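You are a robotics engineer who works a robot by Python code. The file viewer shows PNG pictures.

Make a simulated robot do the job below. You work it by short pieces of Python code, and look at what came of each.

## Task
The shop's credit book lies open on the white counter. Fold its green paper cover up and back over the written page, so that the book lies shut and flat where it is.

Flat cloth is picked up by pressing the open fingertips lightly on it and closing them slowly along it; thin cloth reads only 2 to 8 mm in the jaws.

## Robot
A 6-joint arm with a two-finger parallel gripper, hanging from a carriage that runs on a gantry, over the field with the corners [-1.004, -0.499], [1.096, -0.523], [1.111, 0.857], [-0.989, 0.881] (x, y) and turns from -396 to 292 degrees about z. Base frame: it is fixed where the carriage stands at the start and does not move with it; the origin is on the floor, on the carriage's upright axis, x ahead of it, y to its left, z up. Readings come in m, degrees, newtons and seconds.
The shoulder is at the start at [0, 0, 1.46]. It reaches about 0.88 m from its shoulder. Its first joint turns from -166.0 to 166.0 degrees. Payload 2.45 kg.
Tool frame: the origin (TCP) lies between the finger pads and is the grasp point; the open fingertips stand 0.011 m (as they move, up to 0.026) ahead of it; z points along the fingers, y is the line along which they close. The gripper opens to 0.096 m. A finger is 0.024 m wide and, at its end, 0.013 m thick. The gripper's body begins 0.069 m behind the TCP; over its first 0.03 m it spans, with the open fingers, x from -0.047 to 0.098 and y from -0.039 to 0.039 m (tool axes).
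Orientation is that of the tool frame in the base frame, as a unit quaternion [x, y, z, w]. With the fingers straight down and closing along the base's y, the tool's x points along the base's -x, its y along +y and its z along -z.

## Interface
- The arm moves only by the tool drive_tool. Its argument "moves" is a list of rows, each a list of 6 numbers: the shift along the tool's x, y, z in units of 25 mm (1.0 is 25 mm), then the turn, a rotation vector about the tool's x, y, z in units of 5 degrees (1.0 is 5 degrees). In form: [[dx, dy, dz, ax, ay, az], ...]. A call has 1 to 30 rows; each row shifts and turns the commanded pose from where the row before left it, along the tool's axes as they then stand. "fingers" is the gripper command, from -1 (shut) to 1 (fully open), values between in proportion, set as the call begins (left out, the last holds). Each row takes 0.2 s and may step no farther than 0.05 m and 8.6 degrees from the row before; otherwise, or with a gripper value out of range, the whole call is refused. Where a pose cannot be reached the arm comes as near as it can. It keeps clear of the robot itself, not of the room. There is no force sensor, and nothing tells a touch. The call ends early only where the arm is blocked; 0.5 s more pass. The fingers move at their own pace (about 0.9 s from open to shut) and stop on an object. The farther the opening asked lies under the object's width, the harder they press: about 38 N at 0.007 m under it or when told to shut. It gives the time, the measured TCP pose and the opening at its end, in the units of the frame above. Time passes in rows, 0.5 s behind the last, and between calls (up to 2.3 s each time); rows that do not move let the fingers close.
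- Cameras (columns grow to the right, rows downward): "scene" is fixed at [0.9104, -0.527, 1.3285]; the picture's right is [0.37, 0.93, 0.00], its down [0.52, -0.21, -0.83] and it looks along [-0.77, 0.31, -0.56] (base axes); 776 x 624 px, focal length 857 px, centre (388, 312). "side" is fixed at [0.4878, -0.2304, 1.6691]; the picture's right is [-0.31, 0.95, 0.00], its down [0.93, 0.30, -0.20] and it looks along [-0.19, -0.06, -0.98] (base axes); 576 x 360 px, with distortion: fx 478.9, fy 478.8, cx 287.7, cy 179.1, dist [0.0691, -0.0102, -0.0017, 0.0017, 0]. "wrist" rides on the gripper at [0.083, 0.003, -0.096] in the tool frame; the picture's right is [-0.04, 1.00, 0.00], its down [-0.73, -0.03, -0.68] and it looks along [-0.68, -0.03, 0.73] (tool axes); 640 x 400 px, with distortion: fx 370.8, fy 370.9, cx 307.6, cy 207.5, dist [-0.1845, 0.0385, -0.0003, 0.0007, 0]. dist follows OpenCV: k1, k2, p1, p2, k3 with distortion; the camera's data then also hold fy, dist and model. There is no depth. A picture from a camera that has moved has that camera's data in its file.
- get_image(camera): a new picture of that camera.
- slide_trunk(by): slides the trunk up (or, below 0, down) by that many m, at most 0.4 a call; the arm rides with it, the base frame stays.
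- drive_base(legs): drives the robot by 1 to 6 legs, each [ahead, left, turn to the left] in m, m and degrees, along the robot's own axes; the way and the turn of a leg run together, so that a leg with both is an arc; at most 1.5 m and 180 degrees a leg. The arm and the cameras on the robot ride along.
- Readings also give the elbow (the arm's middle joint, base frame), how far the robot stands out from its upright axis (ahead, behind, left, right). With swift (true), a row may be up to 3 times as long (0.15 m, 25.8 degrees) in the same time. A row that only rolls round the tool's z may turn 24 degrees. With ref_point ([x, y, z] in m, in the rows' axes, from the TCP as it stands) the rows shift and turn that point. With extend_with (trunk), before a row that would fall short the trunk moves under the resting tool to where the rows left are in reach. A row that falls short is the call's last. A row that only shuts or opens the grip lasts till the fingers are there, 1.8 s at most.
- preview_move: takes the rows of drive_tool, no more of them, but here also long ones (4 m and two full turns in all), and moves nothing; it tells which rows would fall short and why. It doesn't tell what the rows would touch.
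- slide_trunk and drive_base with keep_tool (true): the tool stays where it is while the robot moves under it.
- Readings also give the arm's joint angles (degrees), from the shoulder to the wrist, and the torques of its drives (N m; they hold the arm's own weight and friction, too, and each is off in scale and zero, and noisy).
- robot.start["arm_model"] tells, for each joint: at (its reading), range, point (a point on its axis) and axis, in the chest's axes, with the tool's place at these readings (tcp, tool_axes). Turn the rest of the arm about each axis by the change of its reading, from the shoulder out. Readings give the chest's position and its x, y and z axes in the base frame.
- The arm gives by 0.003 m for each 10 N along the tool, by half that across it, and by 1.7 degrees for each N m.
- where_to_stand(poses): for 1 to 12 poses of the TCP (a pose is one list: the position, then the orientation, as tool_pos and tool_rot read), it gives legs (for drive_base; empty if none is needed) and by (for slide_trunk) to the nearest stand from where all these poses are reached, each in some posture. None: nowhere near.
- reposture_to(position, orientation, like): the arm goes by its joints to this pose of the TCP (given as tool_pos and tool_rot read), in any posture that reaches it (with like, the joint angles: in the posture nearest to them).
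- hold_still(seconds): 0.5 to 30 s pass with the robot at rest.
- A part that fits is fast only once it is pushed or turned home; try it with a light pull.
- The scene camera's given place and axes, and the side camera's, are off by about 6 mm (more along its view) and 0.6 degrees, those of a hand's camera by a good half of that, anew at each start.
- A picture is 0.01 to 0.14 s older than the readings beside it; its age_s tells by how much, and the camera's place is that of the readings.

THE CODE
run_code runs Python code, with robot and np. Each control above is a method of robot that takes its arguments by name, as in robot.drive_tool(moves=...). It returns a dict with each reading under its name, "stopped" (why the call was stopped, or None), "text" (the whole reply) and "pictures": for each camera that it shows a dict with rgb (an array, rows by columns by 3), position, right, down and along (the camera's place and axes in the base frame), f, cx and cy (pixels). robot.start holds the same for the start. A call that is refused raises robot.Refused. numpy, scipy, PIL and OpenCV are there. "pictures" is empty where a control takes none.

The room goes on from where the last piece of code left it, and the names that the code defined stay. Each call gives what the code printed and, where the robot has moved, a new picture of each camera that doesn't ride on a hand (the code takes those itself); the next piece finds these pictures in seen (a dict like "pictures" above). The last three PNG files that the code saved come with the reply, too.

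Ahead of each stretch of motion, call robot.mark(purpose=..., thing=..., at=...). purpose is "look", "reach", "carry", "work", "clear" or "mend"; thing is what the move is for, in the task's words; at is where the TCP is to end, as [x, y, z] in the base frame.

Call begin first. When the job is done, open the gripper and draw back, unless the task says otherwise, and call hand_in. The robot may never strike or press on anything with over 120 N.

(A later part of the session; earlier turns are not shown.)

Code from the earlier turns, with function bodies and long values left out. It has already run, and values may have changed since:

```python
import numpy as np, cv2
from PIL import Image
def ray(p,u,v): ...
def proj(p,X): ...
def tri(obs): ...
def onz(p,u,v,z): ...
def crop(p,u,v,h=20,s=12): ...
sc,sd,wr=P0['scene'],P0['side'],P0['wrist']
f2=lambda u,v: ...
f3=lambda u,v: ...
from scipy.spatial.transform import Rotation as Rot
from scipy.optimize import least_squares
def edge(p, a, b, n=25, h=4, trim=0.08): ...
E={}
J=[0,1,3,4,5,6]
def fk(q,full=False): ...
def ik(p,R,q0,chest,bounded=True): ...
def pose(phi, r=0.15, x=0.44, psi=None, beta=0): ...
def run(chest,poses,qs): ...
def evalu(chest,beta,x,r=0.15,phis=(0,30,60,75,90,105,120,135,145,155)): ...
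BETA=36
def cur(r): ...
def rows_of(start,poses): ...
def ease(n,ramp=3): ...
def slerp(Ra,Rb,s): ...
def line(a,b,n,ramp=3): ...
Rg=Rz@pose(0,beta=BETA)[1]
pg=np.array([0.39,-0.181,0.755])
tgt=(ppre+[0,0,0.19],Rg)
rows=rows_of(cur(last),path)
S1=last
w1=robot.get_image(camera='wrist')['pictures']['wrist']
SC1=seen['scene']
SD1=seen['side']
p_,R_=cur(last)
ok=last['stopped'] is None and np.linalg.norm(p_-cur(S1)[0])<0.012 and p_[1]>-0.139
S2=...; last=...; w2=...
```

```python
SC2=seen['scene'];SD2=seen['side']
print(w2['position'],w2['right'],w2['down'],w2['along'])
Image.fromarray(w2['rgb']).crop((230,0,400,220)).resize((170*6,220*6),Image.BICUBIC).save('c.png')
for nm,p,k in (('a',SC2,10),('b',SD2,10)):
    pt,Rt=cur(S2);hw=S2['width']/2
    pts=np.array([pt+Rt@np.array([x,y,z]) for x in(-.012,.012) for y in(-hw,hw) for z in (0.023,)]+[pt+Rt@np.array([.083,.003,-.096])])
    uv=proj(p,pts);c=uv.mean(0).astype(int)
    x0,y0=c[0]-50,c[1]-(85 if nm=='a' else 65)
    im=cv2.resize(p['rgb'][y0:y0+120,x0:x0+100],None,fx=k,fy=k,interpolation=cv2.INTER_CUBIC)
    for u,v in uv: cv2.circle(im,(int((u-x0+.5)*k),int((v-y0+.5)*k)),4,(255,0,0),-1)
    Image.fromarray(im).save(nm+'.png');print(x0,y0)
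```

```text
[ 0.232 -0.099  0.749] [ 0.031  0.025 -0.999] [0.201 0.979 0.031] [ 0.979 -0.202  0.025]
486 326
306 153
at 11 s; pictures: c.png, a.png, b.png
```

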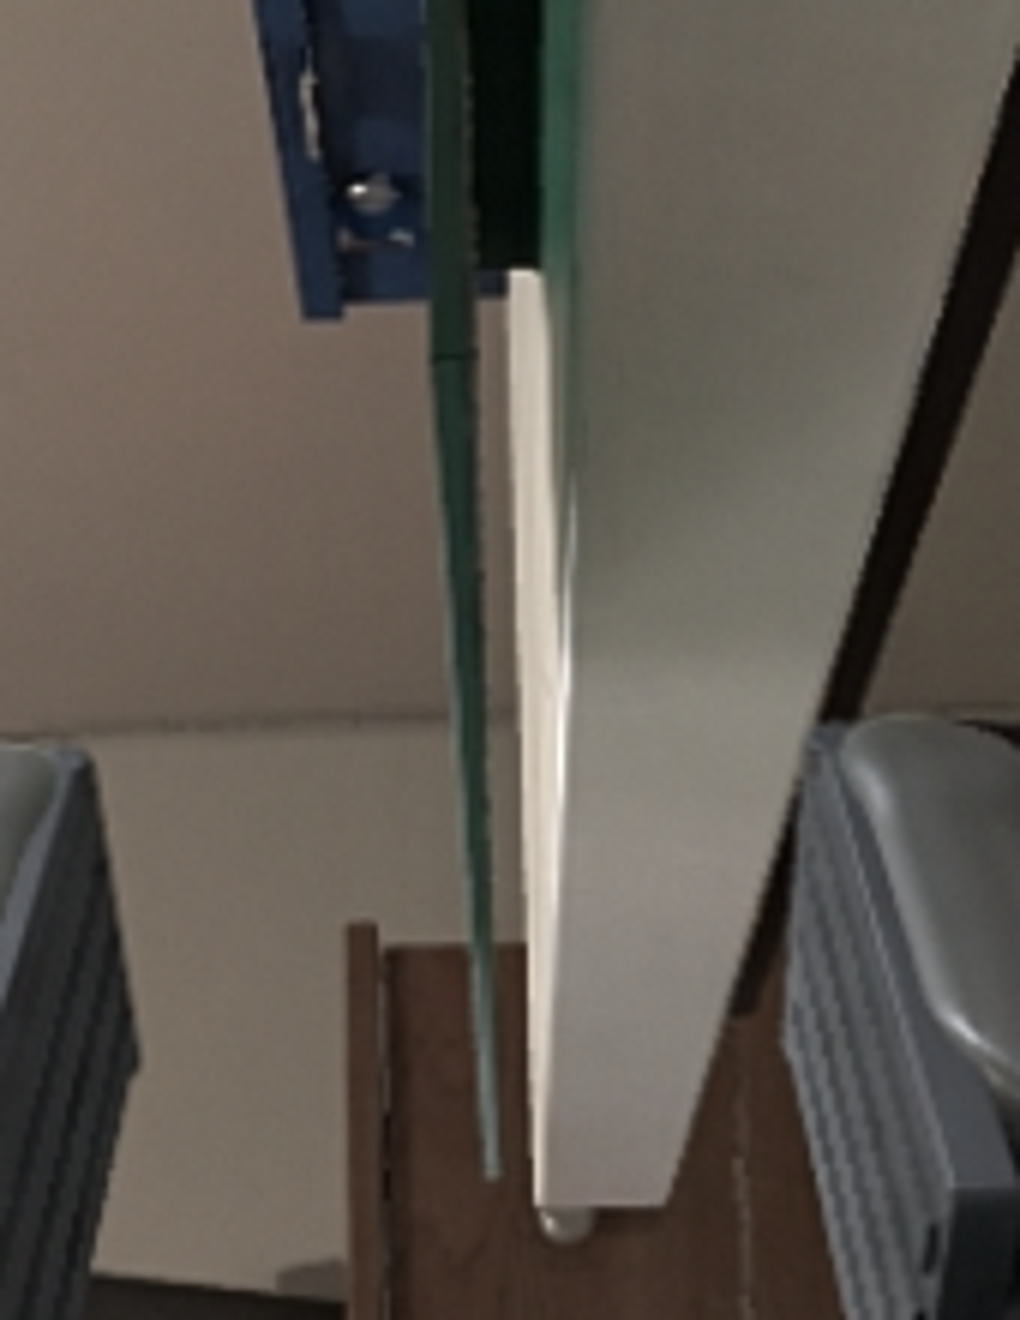

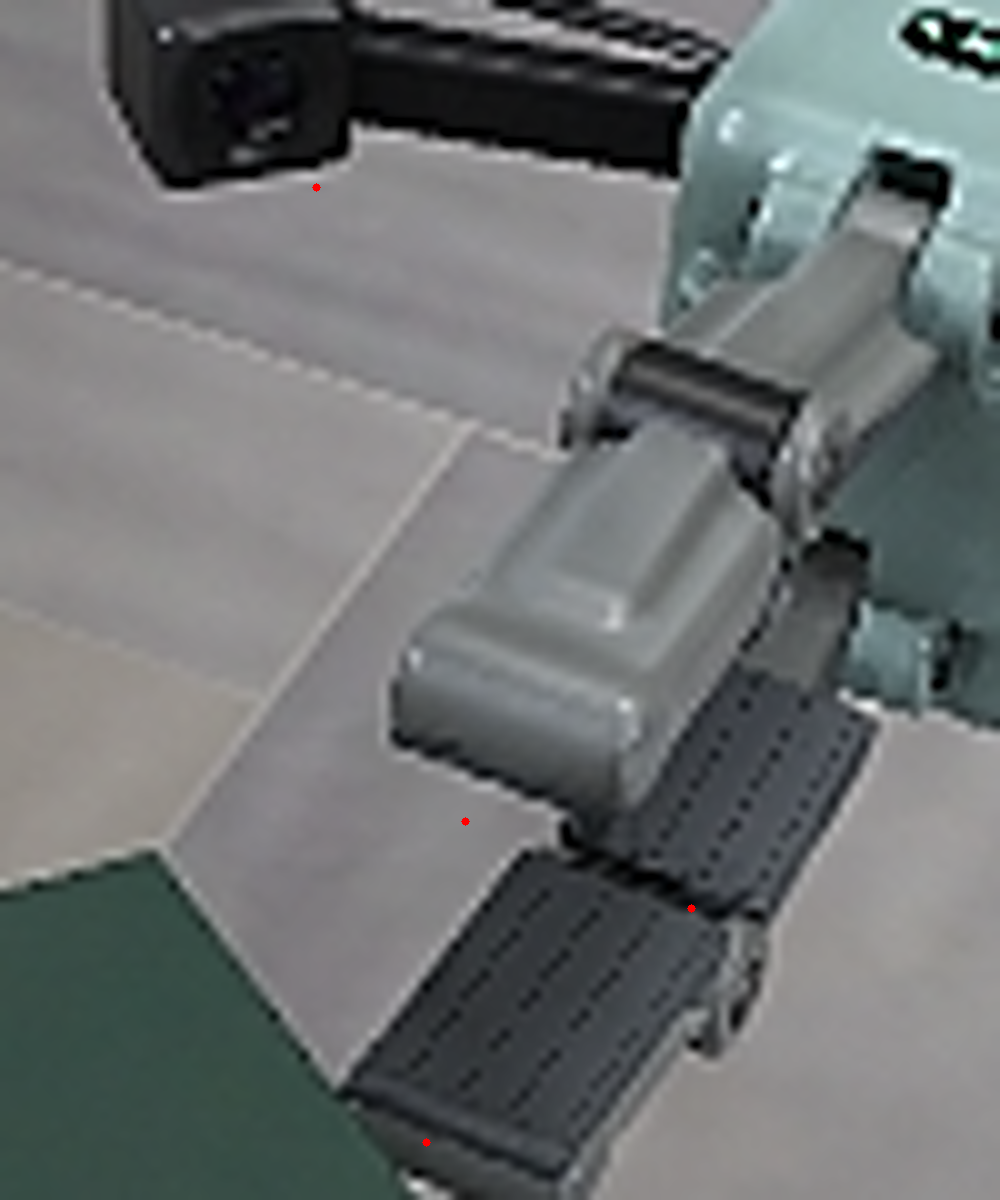

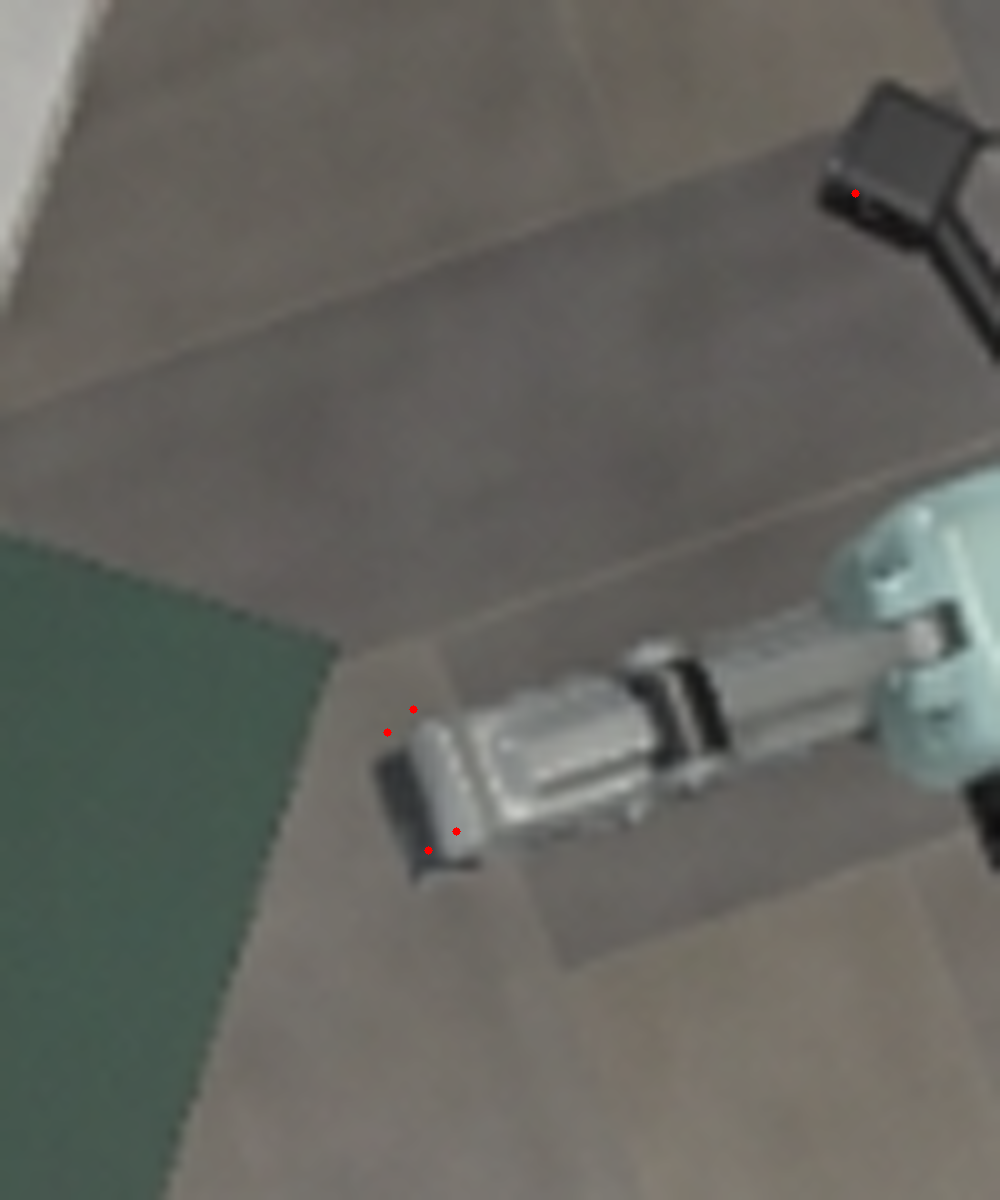

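```python
def cp(x0,y0,k): return lambda u,v:(x0+(u+.5)/k-.5,y0+(v+.5)/k-.5)
c1=cp(484,178,8);c2=cp(486,326,10);d1=cp(303,133,8);d2=cp(306,153,10);cw=cp(230,0,6)
def adj(p,e):
    B=np.array([p['right'],p['down'],p['along']]).T
    B=Rot.from_matrix(B).as_matrix()
    q=dict(p);q['position']=np.array(p['position'])+B@e[:3]
    B2=B@Rot.from_rotvec(e[3:]).as_matrix()
    q['right'],q['down'],q['along']=B2.T;return q
E['sd_free2']=(SD2,edge(SD2,f3(917,976),d2(338,648),h=3))
E['sd_lo']=(SD2,edge(SD2,(263,192.5),d2(338,648),h=3,trim=.1))
E['sd_spine2']=(SD2,edge(SD2,f3(680,886),(262,192.5),h=3))
E['w1_free']=(w1,edge(w1,f2(1035,388),f2(1275,280),h=3))
E['w1_hi']=(w1,edge(w1,f2(1035,388),f2(985,97),h=3))
E['w1_spine']=(w1,edge(w1,f2(1052,2),f2(985,97),h=3))
T0=cur(robot.start);T1=cur(S1);T2=cur(S2)
fing=[('sc',sc,T1,1,-1,c1(490,412)),('sc',sc,T1,-1,-1,c1(698,470)),('sc',sc,T1,1,1,c1(443,768)),('sc',sc,T1,-1,1,c1(641,828)),
('sc',sc,T2,1,-1,c2(391,740)),('sc',sc,T2,1,1,c2(345,1085)),('sc',sc,T2,-1,1,c2(570,1162)),
('sd',sd,T1,1,1,d1(432,664)),('sd',sd,T1,-1,1,d1(470,783)),('sd',sd,T2,1,1,d2(373,765)),('sd',sd,T2,-1,1,d2(413,882)),
('w',w2,T2,1,-1,f2(490,251)),('w',w2,T2,-1,-1,f2(507,354)),('w',w2,T2,1,1,f2(729,243)),('w',w2,T2,-1,1,f2(722,348))]
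fing0=[('w',wr,T0,1,-1,f2(326,302)),('w',wr,T0,-1,-1,f2(362,405)),('w',wr,T0,1,1,f2(896,285)),('w',wr,T0,-1,1,f2(870,392))]
spots=[[('sd',sd,f3(517,526)),('sc',sc,f2(339,1061))],[('sd',sd,f3(582,370)),('sc',sc,f2(304,890))],[('sd',sd,f3(654,394)),('sc',sc,f2(409,865))],[('sd',sd,f3(442,315)),('sc',sc,f2(81,936))],[('w',wr,f2(405,503)),('w',w1,f2(878,159))],[('w',wr,f2(583,591)),('w',w1,f2(853,361))],[('w',wr,f2(63,6)),('sd',sd,f3(517,526))]]
def model(x):
    er={'sc':x[0:6],'sd':x[6:12],'w':x[12:18]}
    hy,hz,yaw,xl,xh,W,dr,tz,zc,pw=x[18:28]
    Rc=Rot.from_euler('z',yaw).as_matrix()@Rot.from_euler('x',dr).as_matrix()
    C=lambda a,b,c=0:np.array([.44,hy,hz])+Rc@np.array([a,b,c])
    return er,C,(xl,xh,W,tz,zc,pw)
def resid(x,verbose=False):
    er,C,(xl,xh,W,tz,zc,pw)=model(x);r=[]
    segs={'free':(C(xl,W),C(xh,W)),'lo':(C(xl,0),C(xl,W)),'hi':(C(xh,0),C(xh,W)),'spine':(C(xl,0),C(xh,0))}
    for k,(p,pts) in E.items():
        cam,nm=k.split('_');nm=nm.rstrip('2')
        if nm not in segs or k in('sc_spine',):continue
        q=adj(p,er['w' if cam[0]=='w' else cam]);a,b=segs[nm]
        if k=='sc_hi': a=a-[0,0,.001];b=b-[0,0,.001]
        n=np.cross(a-q['position'],b-q['position']);n/=np.linalg.norm(n)
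        d=np.array([ray(q,u,v)[1]@n*q['f'] for u,v in pts[::4]]);r+=list(d/0.8)
        if verbose:print(k,np.round(d,1))
    for cam,p,T,sx,sy,uv in fing:
        d=proj(adj(p,er[cam]),T[0]+T[1]@np.array([sx*pw,sy*.0214,tz]))[0]-uv;r+=list(d/(1.0 if cam!='w' else 2.5))
        if verbose:print('f',cam,np.round(d,1))
    for cam,p,T,sx,sy,uv in fing0:
        d=proj(adj(p,er[cam]),T[0]+T[1]@np.array([sx*pw,sy*.048,.011]))[0]-uv;r+=list(d/3)
        if verbose:print('f0',cam,np.round(d,1))
    q=adj(w2,er['w'])
    for X,uv in ((C(xl,W),cw(433,357)),(C(xh,W,-.001),cw(490,1178))):
        d=proj(q,X)[0]-uv;r+=list(d/1.5)
        if verbose:print('w2',np.round(d,1))
    d=proj(adj(sc,er['sc']),C(xl,0))[0]-cp(170,390,4)(749,238);r+=list(d/.7)
    if verbose:print('sc spine corner',np.round(d,1))
    for sp in spots:
        a,b=[onz(adj(p,er[c]),*uv,zc) for c,p,uv in sp];r+=list((a-b)[:2]/.002)
        if verbose:print('spot',np.round((a-b)*1000,1))
    for c,s_ in(('sc',1),('sd',1),('w',.55)):
        r+=list(er[c][:3]/(np.array([.004,.004,.008])*s_))+list(er[c][3:]/(np.radians(.45)*s_))
    r+=[(tz-.023)/.002,(pw-.0115)/.001]
    return np.array(r)
x0=np.r_[np.zeros(18),-.332,.753,np.radians(-.7),-.105,.11,.156,0,.023,.742,.0115]
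sol=least_squares(resid,x0,x_scale=.003,loss='soft_l1');X=sol.x
resid(X,True)
np.set_printoptions(precision=4)
print(X[:18].reshape(3,6));print('hy,hz,yaw,xl,xh,W,dr,tz,zc,pw',X[18:],np.degrees(X[[20,24]]))
print('sd',np.sqrt(np.diag(np.linalg.inv(sol.jac.T@sol.jac)))[18:])
ER,C,_=model(X)
print('thick',np.linalg.norm(C(X[21],X[23])-w2['position'])*(39/6)/371*0.93)
```

```text
sc_free [ 0.3  0.1 -0.  -0.1 -0.1 -0.4 -0.4]
sc_lo [-0.1 -0.  -0.1  0.  -0.   0.   0.1]
sc_hi [ 0.5  0.6  0.7  0.6 -0.8 -0.8 -0.7]
sd_free [-0.2 -0.1  0.  -0.2 -0.2 -0.  -0.1]
sd_hi [-0.   0.   0.  -0.   0.   0.2 -0.2]
sd_spine [0.2 0.1 0.2 0.1 0.2 0.1 0.1]
wr_free [ 0.8  1.2 -0.2 -0.2  0.1 -0.   0.1]
wr_hi [ 0.2 -0.   0.1 -0.  -0.2 -0.6 -0.4]
wr_spine [0.  0.1 0.1 0.  0.1 0.1 0.2]
sd_free2 [-0.2 -0.2 -0.2 -0.1 -0.   0.   0. ]
sd_lo [ 0.   0.2  0.1 -0.1 -0.1 -0.  -0.1]
sd_spine2 [0.2 0.2 0.2 0.2 0.2 0.2 0.3]
w1_free [-0.3 -0.   0.2  0.2  0.  -0.  -0.5]
w1_hi [0.1 0.2 0.2 0.2 0.1 0.2 0.3]
w1_spine [-0.2 -0.3 -0.3 -0.2 -0.2 -0.3 -0.3]
f sc [-0.2  0.4]
f sc [-0.2  0.8]
f sc [ 0.2 -1.6]
f sc [ 0.6 -1.2]
f sc [0.4 1.2]
f sc [ 0.9 -0.9]
f sc [0.1 0.2]
f sd [-0.4 -0. ]
f sd [-0.1 -0.3]
f sd [0.1 0.1]
f sd [0.2 0.2]
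f w [0. 0.]
f w [-0.3 -0.3]
f w [-2.5  0.1]
f w [-2.6 -0.5]
f0 w [-0.6  0.1]
f0 w [-0.9  0.9]
f0 w [ 0.2 -0.2]
f0 w [-0.2  0.3]
w2 [0.5 0.5]
w2 [0.4 1.1]
sc spine corner [-1.2  0. ]
spot [-0.2  0.7  0. ]
spot [0.4 0.5 0. ]
spot [0.2 0.6 0. ]
spot [0.3 0.9 0. ]
spot [-0.6  0.6  0. ]
spot [1.4 0.6 0. ]
spot [ 0.6 -0.1  0. ]
[[-0.0006  0.0054  0.0035 -0.0039  0.0079 -0.0047]
 [ 0.0003 -0.0005  0.0034  0.0049  0.0005 -0.0044]
 [-0.0009  0.0009  0.0054 -0.0014  0.0095 -0.0022]]
hy,hz,yaw,xl,xh,W,dr,tz,zc,pw [-0.3286  0.7511 -0.0106 -0.0975  0.1126  0.1559  0.0052  0.0249  0.738   0.0119] [-0.6066  0.2983]
sd [0.0007 0.0009 0.003  0.001  0.001  0.0006 0.0049 0.0008 0.0015 0.0003]
thick 0.002178642059038835
at 11 s; pictures: none, as the robot has not moved
```

```python
YAW=-0.6
Rz=Rot.from_euler('z',YAW,degrees=True).as_matrix()
Rg=Rz@pose(0,beta=BETA)[1]
pg=np.array([0.392,-0.178,0.7512])
HP=np.array([0.44,-0.3298,0.7513]);HA=Rz@np.array([1.,0,0])
def arc(T,a):
    Ra=Rot.from_rotvec(HA*np.radians(a)).as_matrix();return HP+Ra@(T[0]-HP),Ra@T[1]
path=line(cur(last),(pg,Rg),6,2)
rows=rows_of(cur(last),path)
full=path+[arc((pg,Rg),a) for a in np.linspace(0,156,21)[1:]]
full+=[(full[-1][0]-0.04*full[-1][1][:,2],full[-1][1])]
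pv=robot.preview_move(moves=rows_of(cur(last),full))['text'];print(pv)
Q,e=run(np.array(last['chest position']),full,np.array(last['joint angles'])[J]);print(np.round(Q[5::3]),e)
if 'every row is in reach' in pv:
    robot.mark(purpose='reach',thing="the credit book's green cover",at=[float(v) for v in pg])
    last=robot.drive_tool(moves=rows,fingers=-0.55);print(last['text'])
    if last['stopped'] is None and np.linalg.norm(cur(last)[0]-pg)<0.003:
        last=robot.drive_tool(moves=[[0]*6],fingers=-1);print(last['text'])
    w3=robot.get_image(camera='wrist')['pictures']['wrist']
    Image.fromarray(w3['rgb']).resize((1280,800),Image.LANCZOS).save('wrist3.png')
```

```text
every row is in reach
[[ -41.    5.   59.  -87.  -95.   26.]
 [ -37.   -6.   97.  -71.  -90.   13.]
 [ -24.  -11.  123.  -49.  -86.    2.]
 [   2.  -10.  136.  -15.  -88.  -12.]
 [  30.   -3.  133.   20.  -99.  -20.]
 [  48.    7.  114.   45. -105.  -20.]
 [  58.   17.   84.   61. -107.  -23.]
 [  65.   28.   54.   66. -111.  -31.]] 3.432320581950057e-08
clock: 12.7
tool_pos: [0.3913, -0.1793, 0.7498]
tool_rot: [-0.217, 0.674, -0.673, 0.216]
width: 0.0215
joint angles: [-40.8, 4.4, 0.0, 59.3, -87.5, -94.8, 26.4]
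joint torques: [0.27, 7.97, -0.17, 8.49, -1.79, -0.55, -0.05]
elbow: [0.0709, -0.1691, 0.9178]
joints allow a turn about the tool's z of: [140.0, -190.0]
trunk travel left (down, up): [-0.301, 0.301]
robot x, y, heading: [0.0202, -0.2058, 0.3]
stands out: [0.395, 0.097, 0.269, 0.13]
chest position: [0.0206, -0.2092, 1.2684]
chest axes: [[1.0, 0.0043, -0.0001], [-0.0043, 1.0, 0.0], [0.0001, 0.0, 1.0]]
clock: 13.4
tool_pos: [0.3915, -0.1794, 0.7502]
tool_rot: [-0.217, 0.674, -0.673, 0.215]
width: 0.0019
joint angles: [-40.8, 4.4, 0.0, 59.4, -87.5, -94.8, 26.2]
joint torques: [-0.37, 7.92, -0.63, 7.81, -1.45, -0.53, -0.06]
elbow: [0.0709, -0.1691, 0.9178]
joints allow a turn about the tool's z of: [140.0, -190.0]
trunk travel left (down, up): [-0.301, 0.301]
robot x, y, heading: [0.0202, -0.2058, 0.3]
stands out: [0.395, 0.097, 0.269, 0.13]
chest position: [0.0207, -0.2093, 1.2684]
chest axes: [[1.0, 0.0043, 0.0001], [-0.0043, 1.0, 0.0], [-0.0001, 0.0, 1.0]]
at 13 s; pictures: scene, side, wrist3.png
```

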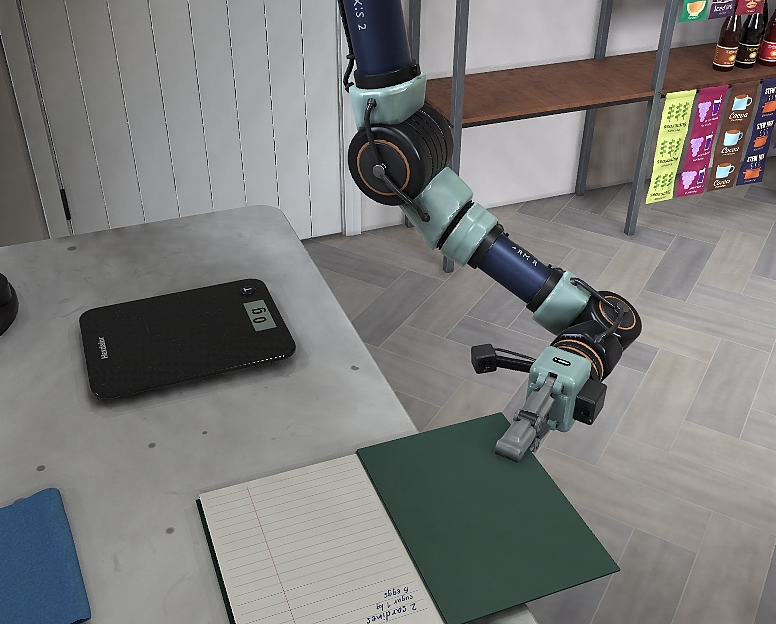

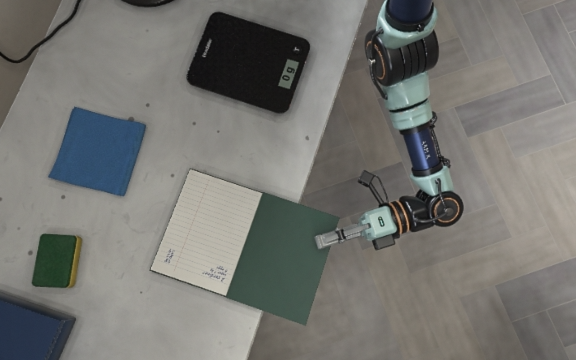

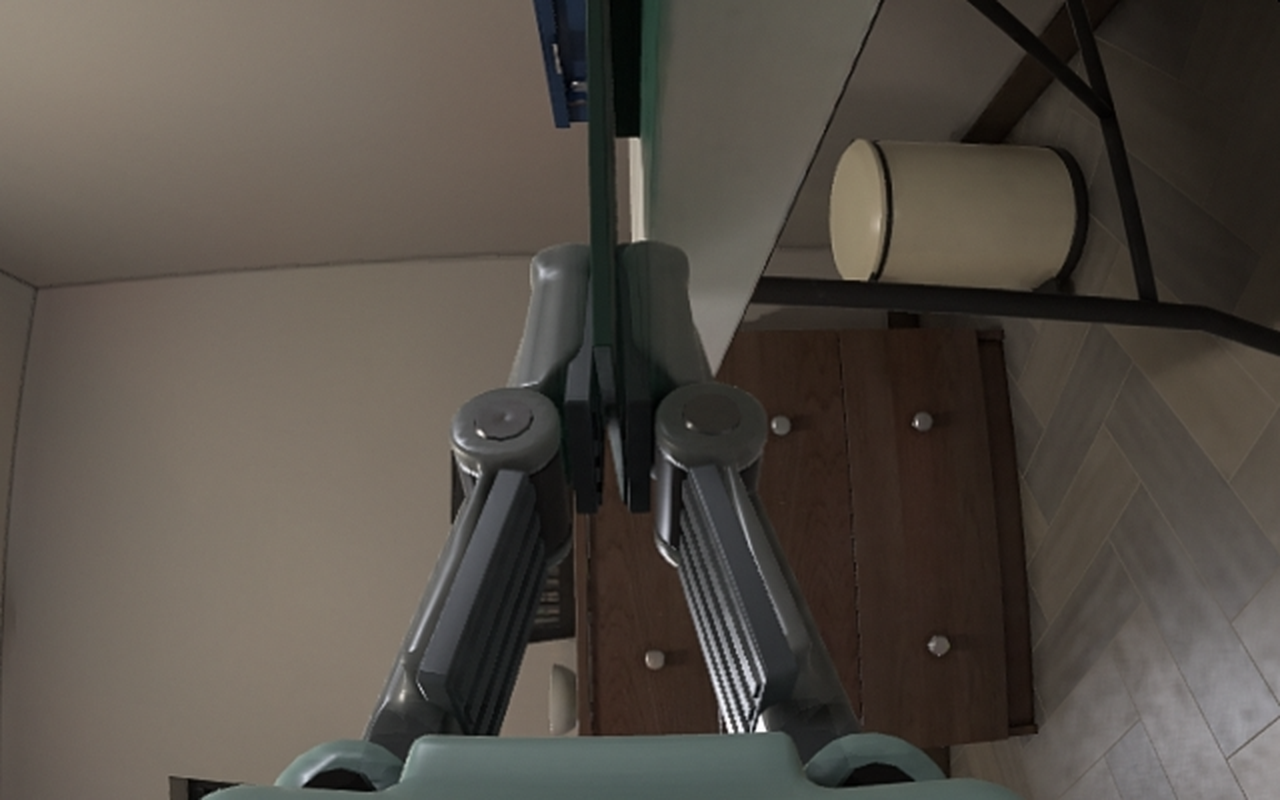

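```python
TG=cur(last)
A1=60
path=[arc(TG,A1*s_) for s_ in ease(12,3)]
rows=rows_of(TG,path)
robot.mark(purpose='work',thing="fold the green cover over the written page",at=[float(v) for v in arc(TG,156)[0]])
last=robot.drive_tool(moves=rows);print(last['text'])
print('err',cur(last)[0]-path[-1][0],Rot.from_matrix(cur(last)[1]@path[-1][1].T).as_rotvec(degrees=True))
w4=robot.get_image(camera='wrist')['pictures']['wrist']
Image.fromarray(w4['rgb']).resize((1280,800),Image.LANCZOS).save('wrist4.png')
```

```text
clock: 16.2
tool_pos: [0.3886, -0.2516, 0.8826]
tool_rot: [-0.074, 0.919, -0.246, 0.299]
width: 0.0019
joint angles: [-11.1, -12.0, 0.0, 132.3, -31.1, -85.8, -5.6]
joint torques: [-0.4, 5.01, -1.0, 10.74, -1.2, 1.16, -0.12]
elbow: [-0.0156, -0.2168, 0.9155]
joints allow a turn about the tool's z of: [170.0, -160.0]
trunk travel left (down, up): [-0.301, 0.301]
robot x, y, heading: [0.0202, -0.2058, 0.3]
stands out: [0.393, 0.111, 0.103, 0.13]
chest position: [0.0206, -0.2093, 1.2684]
chest axes: [[1.0, 0.0043, 0.0], [-0.0043, 1.0, 0.0], [0.0, 0.0, 1.0]]
err [-0.0021  0.0018  0.002 ] [ 0.2089 -0.1578 -0.2499]
at 16 s; pictures: scene, side, wrist4.png
```

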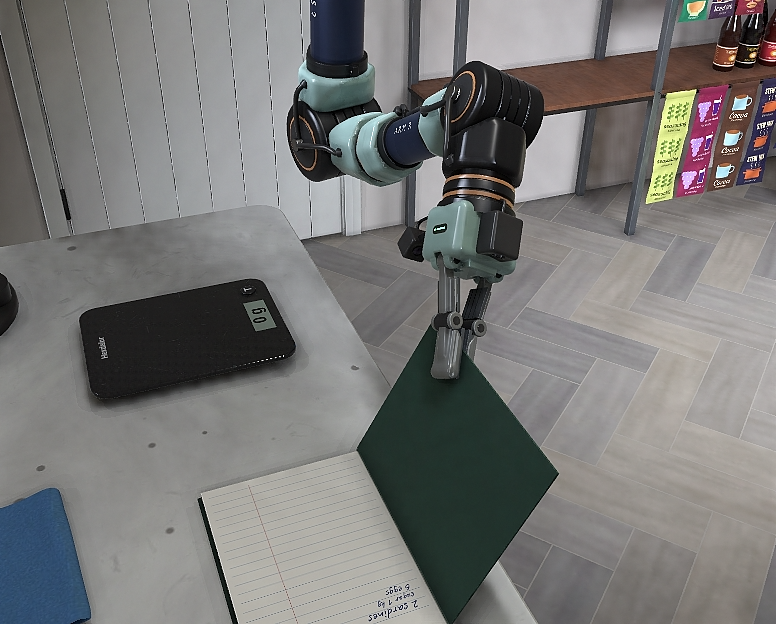

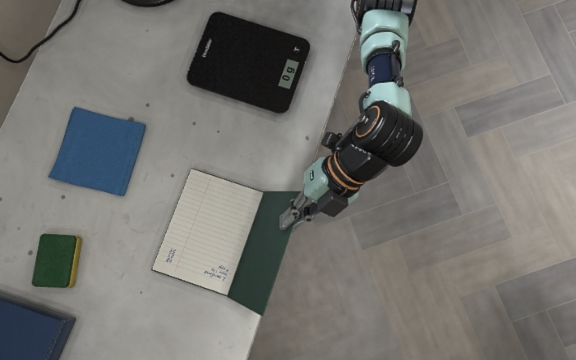

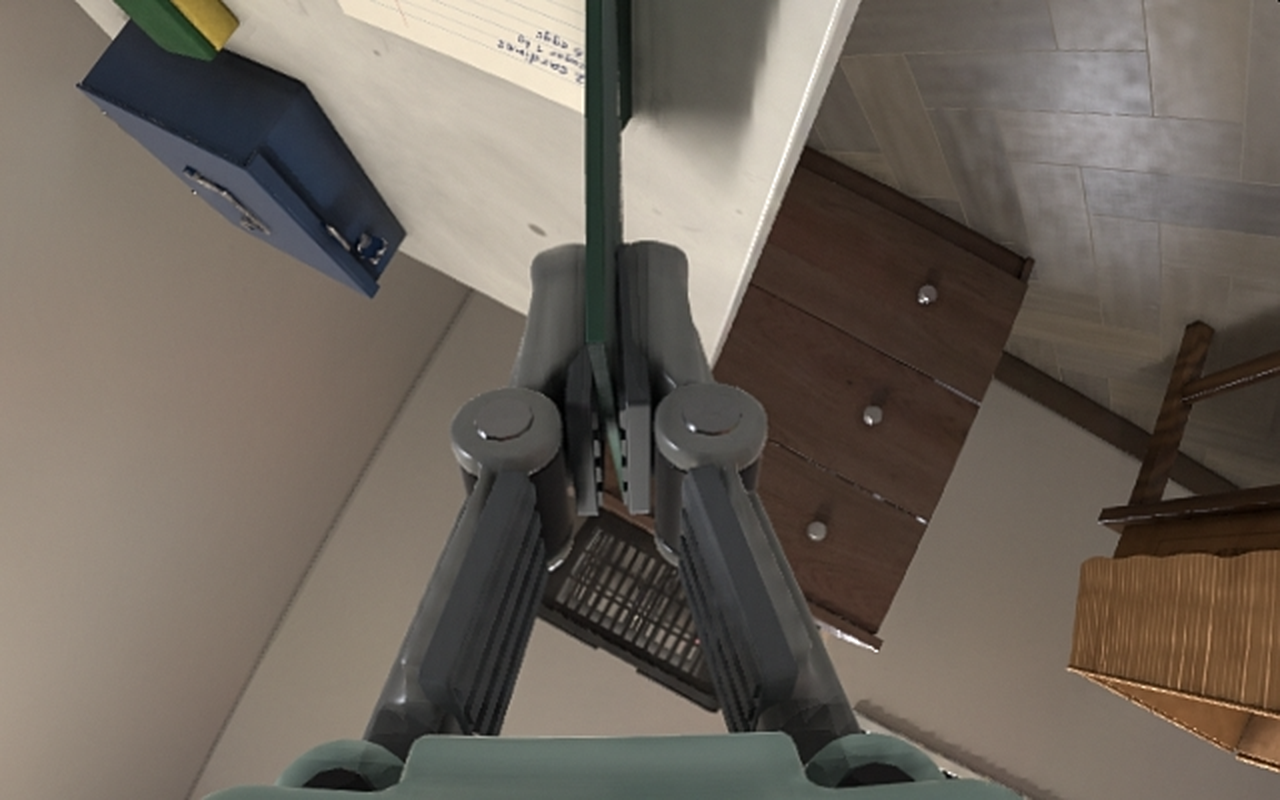

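```python
base=path[-1]
A2=160
path2=[arc(TG,A1+(A2-A1)*s_) for s_ in ease(19,3)]
Te=path2[-1]
rad=lambda a:Rz@np.array([0,np.cos(np.radians(a)),np.sin(np.radians(a))])
Rout=Rot.from_rotvec(HA*np.radians(-10)).as_matrix()@Te[1]
pout=Te[0]+0.046*rad(163)+np.array([-0.03,0,0])
out=line(Te,(pout,Rout),7,2)
Q,e=run(np.array(last['chest position']),path2+out,np.array(last['joint angles'])[J]);print(np.round(Q[[0,5,10,14,18,20,22,25]]),e)
print(Te[0],pout)
for T in [Te]+out:
    tips=[T[0]+T[1]@np.array([x,y,z]) for x in(-.012,.012) for y in(-.024,-.011,.011) for z in(.026,)]
    rel=np.array(tips)-HP
    body=np.array([T[0]+T[1]@np.array([x,-.039,z]) for x in(-.047,.098) for z in(-.069,-.1)])
    print('tip r',np.round(np.hypot(rel[:,1],rel[:,2]),3),'ang',np.round(np.degrees(np.arctan2(rel[:,2],rel[:,1]))),'body z',body[:,2].min().round(3))
print(robot.preview_move(moves=rows_of(base,path2+out))['text'])
```

```text
[[  -9.  -12.  133.  -28.  -86.   -7.]
 [  26.   -5.  135.   14.  -96.  -20.]
 [  49.    7.  112.   47. -105.  -21.]
 [  58.   17.   82.   62. -107.  -24.]
 [  61.   29.   47.   68. -107.  -33.]
 [  62.   29.   49.   66. -108.  -34.]
 [  64.   29.   52.   64. -109.  -34.]
 [  66.   29.   54.   62. -110.  -36.]] 2.0137056125043555e-08
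[ 0.3885 -0.4697  0.8036] [ 0.358  -0.5137  0.817 ]
tip r [0.138 0.136 0.136 0.123 0.122 0.122] ang [170. 164. 155. 171. 165. 154.] body z 0.766
tip r [0.142 0.14  0.14  0.128 0.126 0.126] ang [169. 164. 155. 171. 165. 155.] body z 0.767
tip r [0.15  0.148 0.147 0.136 0.134 0.133] ang [169. 164. 156. 170. 165. 155.] body z 0.77
tip r [0.159 0.156 0.154 0.145 0.142 0.14 ] ang [169. 164. 156. 170. 165. 156.] body z 0.772
tip r [0.167 0.164 0.162 0.153 0.15  0.147] ang [169. 164. 157. 170. 165. 157.] body z 0.775
tip r [0.175 0.172 0.169 0.162 0.158 0.155] ang [169. 164. 157. 170. 165. 158.] body z 0.778
tip r [0.184 0.18  0.176 0.17  0.166 0.162] ang [168. 164. 157. 170. 166. 158.] body z 0.781
tip r [0.188 0.184 0.18  0.174 0.17  0.166] ang [168. 164. 158. 170. 166. 158.] body z 0.782
every row is in reach
at 16 s; pictures: scene, side
```

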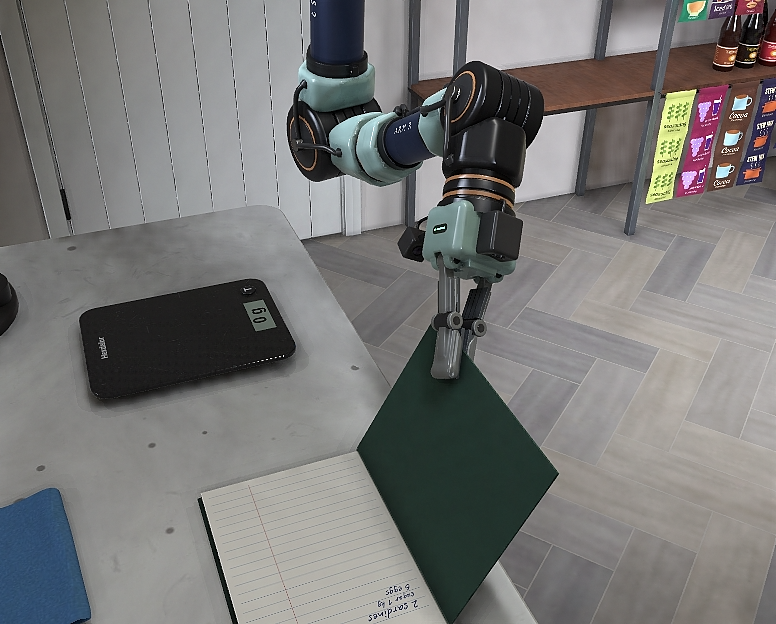

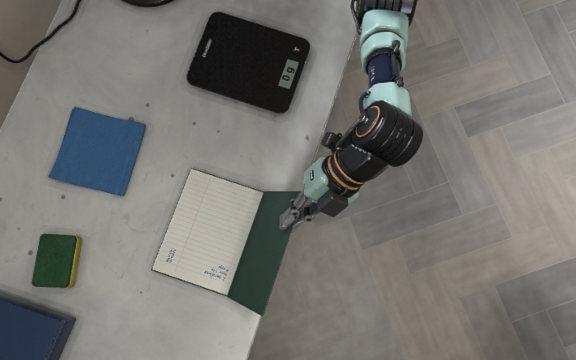

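```python
robot.mark(purpose='work',thing="fold the green cover over the written page",at=[float(v) for v in Te[0]])
last=robot.drive_tool(moves=rows_of(base,path2));print(last['text'])
print('err',cur(last)[0]-Te[0],Rot.from_matrix(cur(last)[1]@Te[1].T).as_rotvec(degrees=True))
w5=robot.get_image(camera='wrist')['pictures']['wrist']
Image.fromarray(w5['rgb']).resize((1280,800),Image.LANCZOS).save('wrist5.png')
```

```text
clock: 20.4
tool_pos: [0.3867, -0.4702, 0.8057]
tool_rot: [0.179, 0.779, 0.542, 0.261]
width: 0.0019
joint angles: [61.6, 28.0, 0.0, 48.6, 68.2, -107.2, -32.9]
joint torques: [0.08, 13.88, -0.53, 8.66, 1.47, -0.45, 0.06]
elbow: [0.1146, -0.3848, 0.9738]
joints allow a turn about the tool's z of: [200.0, -140.0]
trunk travel left (down, up): [-0.301, 0.301]
robot x, y, heading: [0.0202, -0.2058, 0.3]
stands out: [0.389, 0.094, 0.094, 0.48]
chest position: [0.0206, -0.2093, 1.2684]
chest axes: [[1.0, 0.0043, 0.0], [-0.0043, 1.0, 0.0], [0.0, 0.0, 1.0]]
err [-0.0018 -0.0005  0.0021] [-0.4443 -0.2959 -0.0598]
at 20 s; pictures: scene, side, wrist5.png
```

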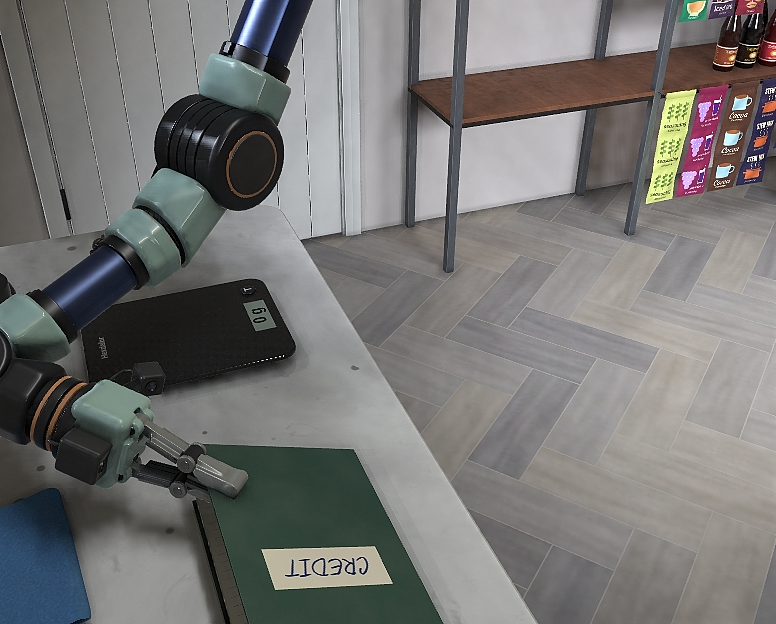

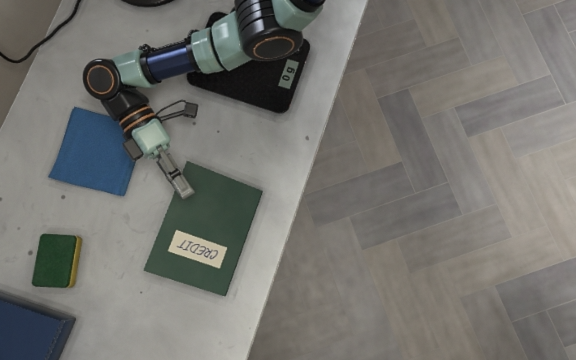

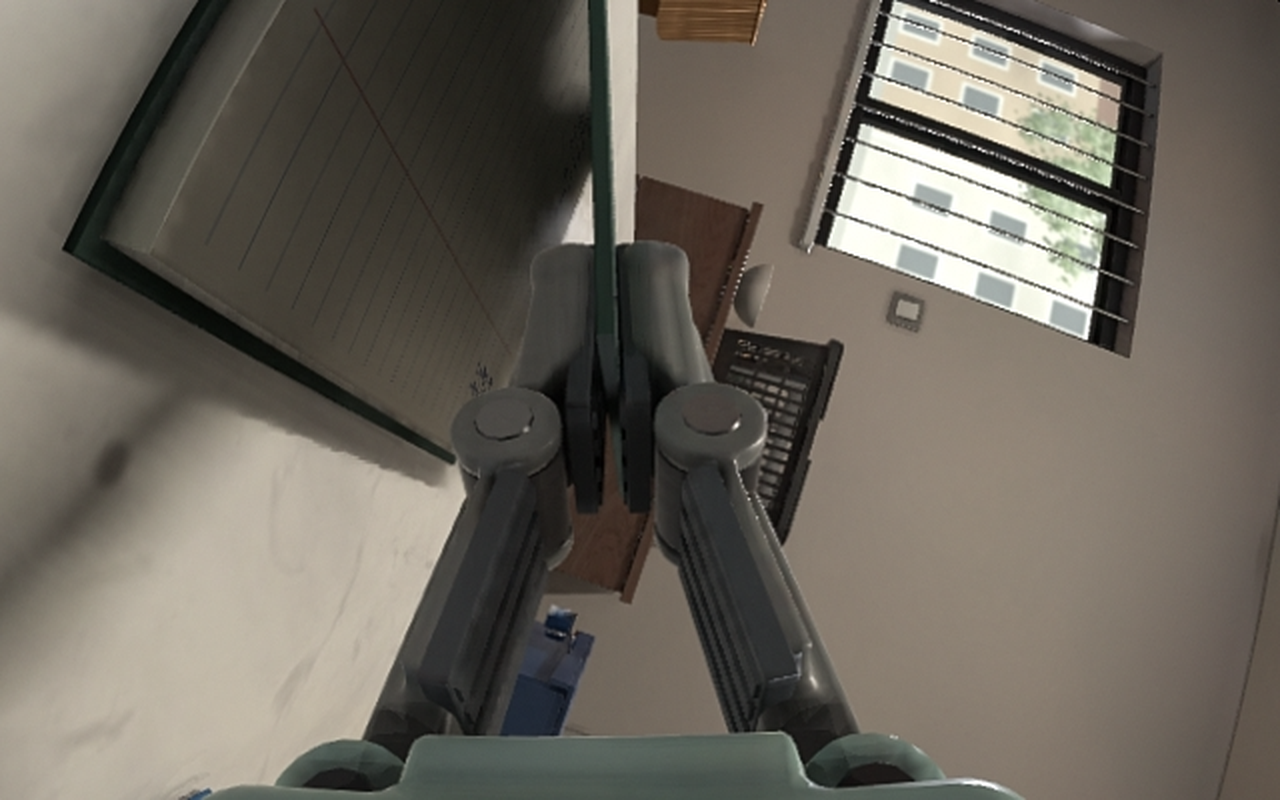

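```python
robot.mark(purpose='clear',thing="the credit book's green cover",at=[float(v) for v in pout])
last=robot.drive_tool(moves=[[0]*6]+rows_of(Te,out),fingers=-0.54);print(last['text'])
w6=robot.get_image(camera='wrist')['pictures']['wrist']
Image.fromarray(w6['rgb']).resize((1280,800),Image.LANCZOS).save('wrist6.png')
```

```text
clock: 23.1
tool_pos: [0.3565, -0.5133, 0.8176]
tool_rot: [0.159, 0.822, 0.473, 0.274]
width: 0.0219
joint angles: [66.3, 28.6, 0.0, 55.4, 62.0, -110.0, -35.6]
joint torques: [0.19, 15.18, -0.76, 9.24, 1.13, -0.3, 0.02]
elbow: [0.1008, -0.3918, 0.9736]
joints allow a turn about the tool's z of: [200.0, -130.0]
trunk travel left (down, up): [-0.301, 0.301]
robot x, y, heading: [0.0202, -0.2058, 0.3]
stands out: [0.36, 0.094, 0.094, 0.514]
chest position: [0.0207, -0.2092, 1.2684]
chest axes: [[1.0, 0.0043, 0.0], [-0.0043, 1.0, 0.0001], [0.0, -0.0001, 1.0]]
at 23 s; pictures: scene, side, wrist6.png
```

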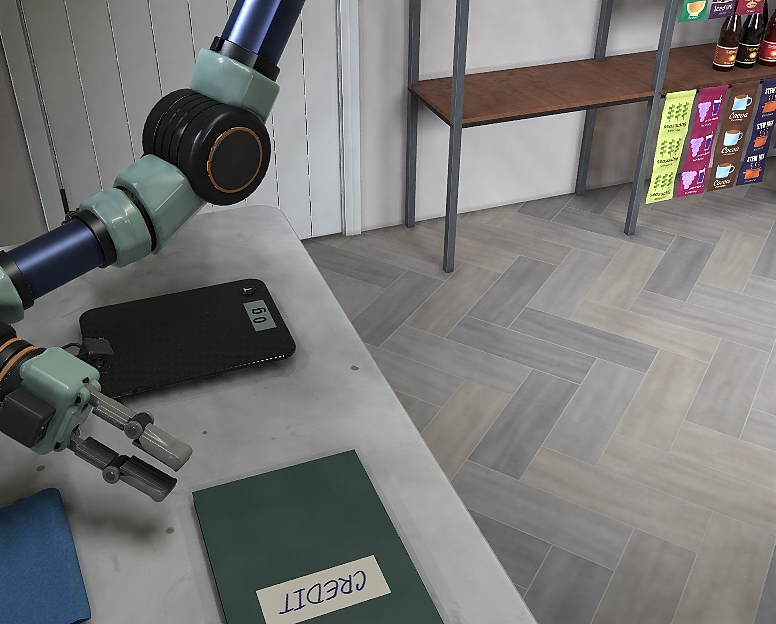

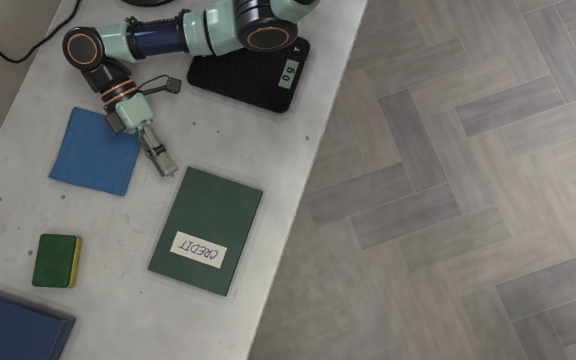

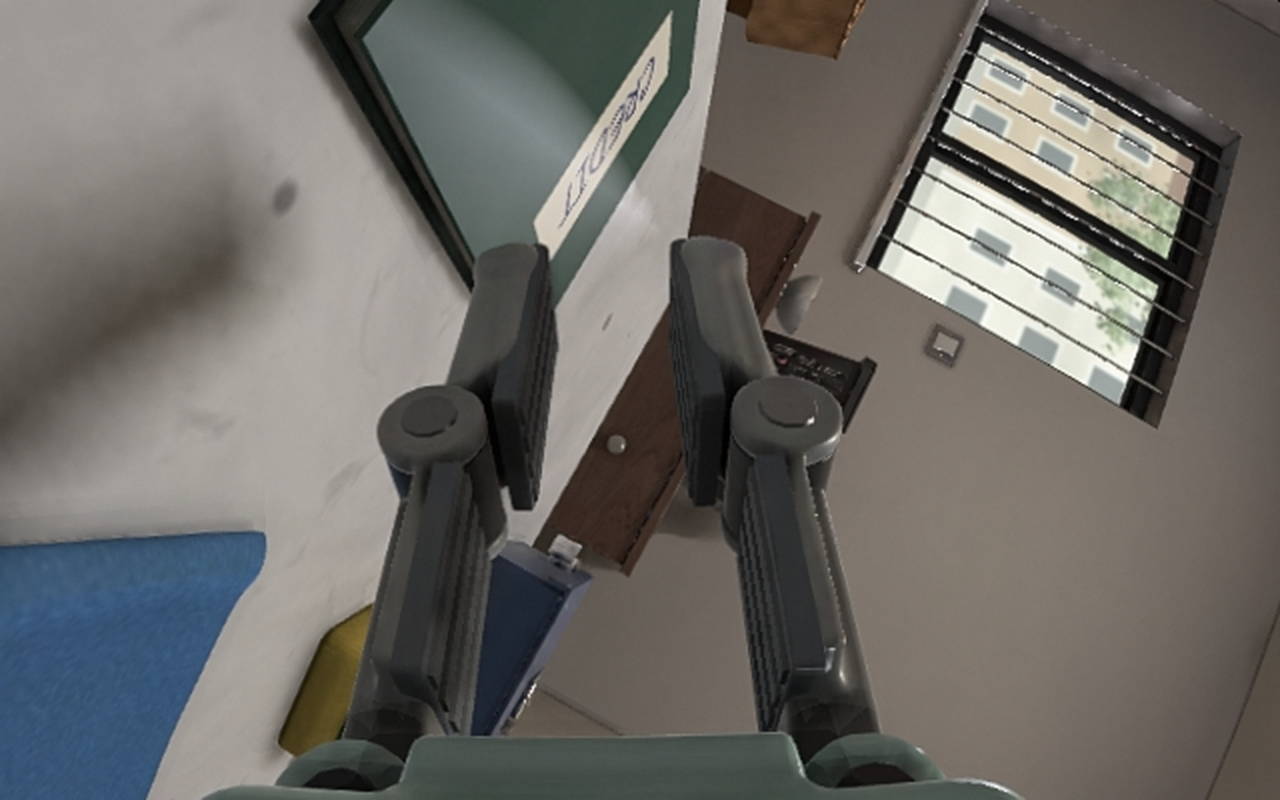

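```python
A=adj(seen['scene'],ER['sc']);B=adj(seen['side'],ER['sd']);Wc=adj(w6,ER['w'])
print('free lo',tri([(A,192.3,492.5),(B,188,166.5),(Wc,*f2(363,38))]))
print('spine lo',tri([(A,354.5,449.5),(B,263.5,191.3)]))
print('spine hi',tri([(B,225,295.5),(Wc,*f2(689,88))]))
Image.fromarray(w6['rgb']).crop((140,0,380,170)).resize((1440,1020),Image.BICUBIC).save('a.png')
Rup=Rot.from_rotvec(HA*np.radians(-25)).as_matrix()@Rout
pup=np.array([0.35,-0.47,0.95])
up=line((pout,Rout),(pup,Rup),8,2)
Q,e=run(np.array(last['chest position']),up,np.array(last['joint angles'])[J]);print(np.round(Q),e)
print(robot.preview_move(moves=rows_of((pout,Rout),up))['text'])
```

```text
free lo (array([ 0.3413, -0.4829,  0.7506]), [0.0006, 0.0007, 0.0002])
spine lo (array([ 0.3414, -0.3271,  0.7492]), [0.0012, 0.0012])
spine hi (array([ 0.5502, -0.3309,  0.7518]), [0.0005, 0.0005])
[[  66.   27.   60.   62. -111.  -33.]
 [  65.   24.   70.   62. -112.  -30.]
 [  65.   22.   79.   62. -114.  -26.]
 [  64.   21.   86.   61. -115.  -24.]
 [  63.   19.   94.   60. -115.  -21.]
 [  63.   18.  100.   60. -115.  -19.]
 [  62.   17.  106.   59. -115.  -17.]
 [  62.   16.  109.   58. -115.  -16.]] 0.015111817701857398
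would fall short: row 5, 6, 7 (row 5: joint 5 at its end (1 is at the shoulder); short by 0.009 m and 2.0 degrees; the last pose is in reach with the trunk moved by 0.05 m; with extend_with the robot looks for a place from which the rows are in reach)
at 23 s; pictures: scene, side, a.png
```

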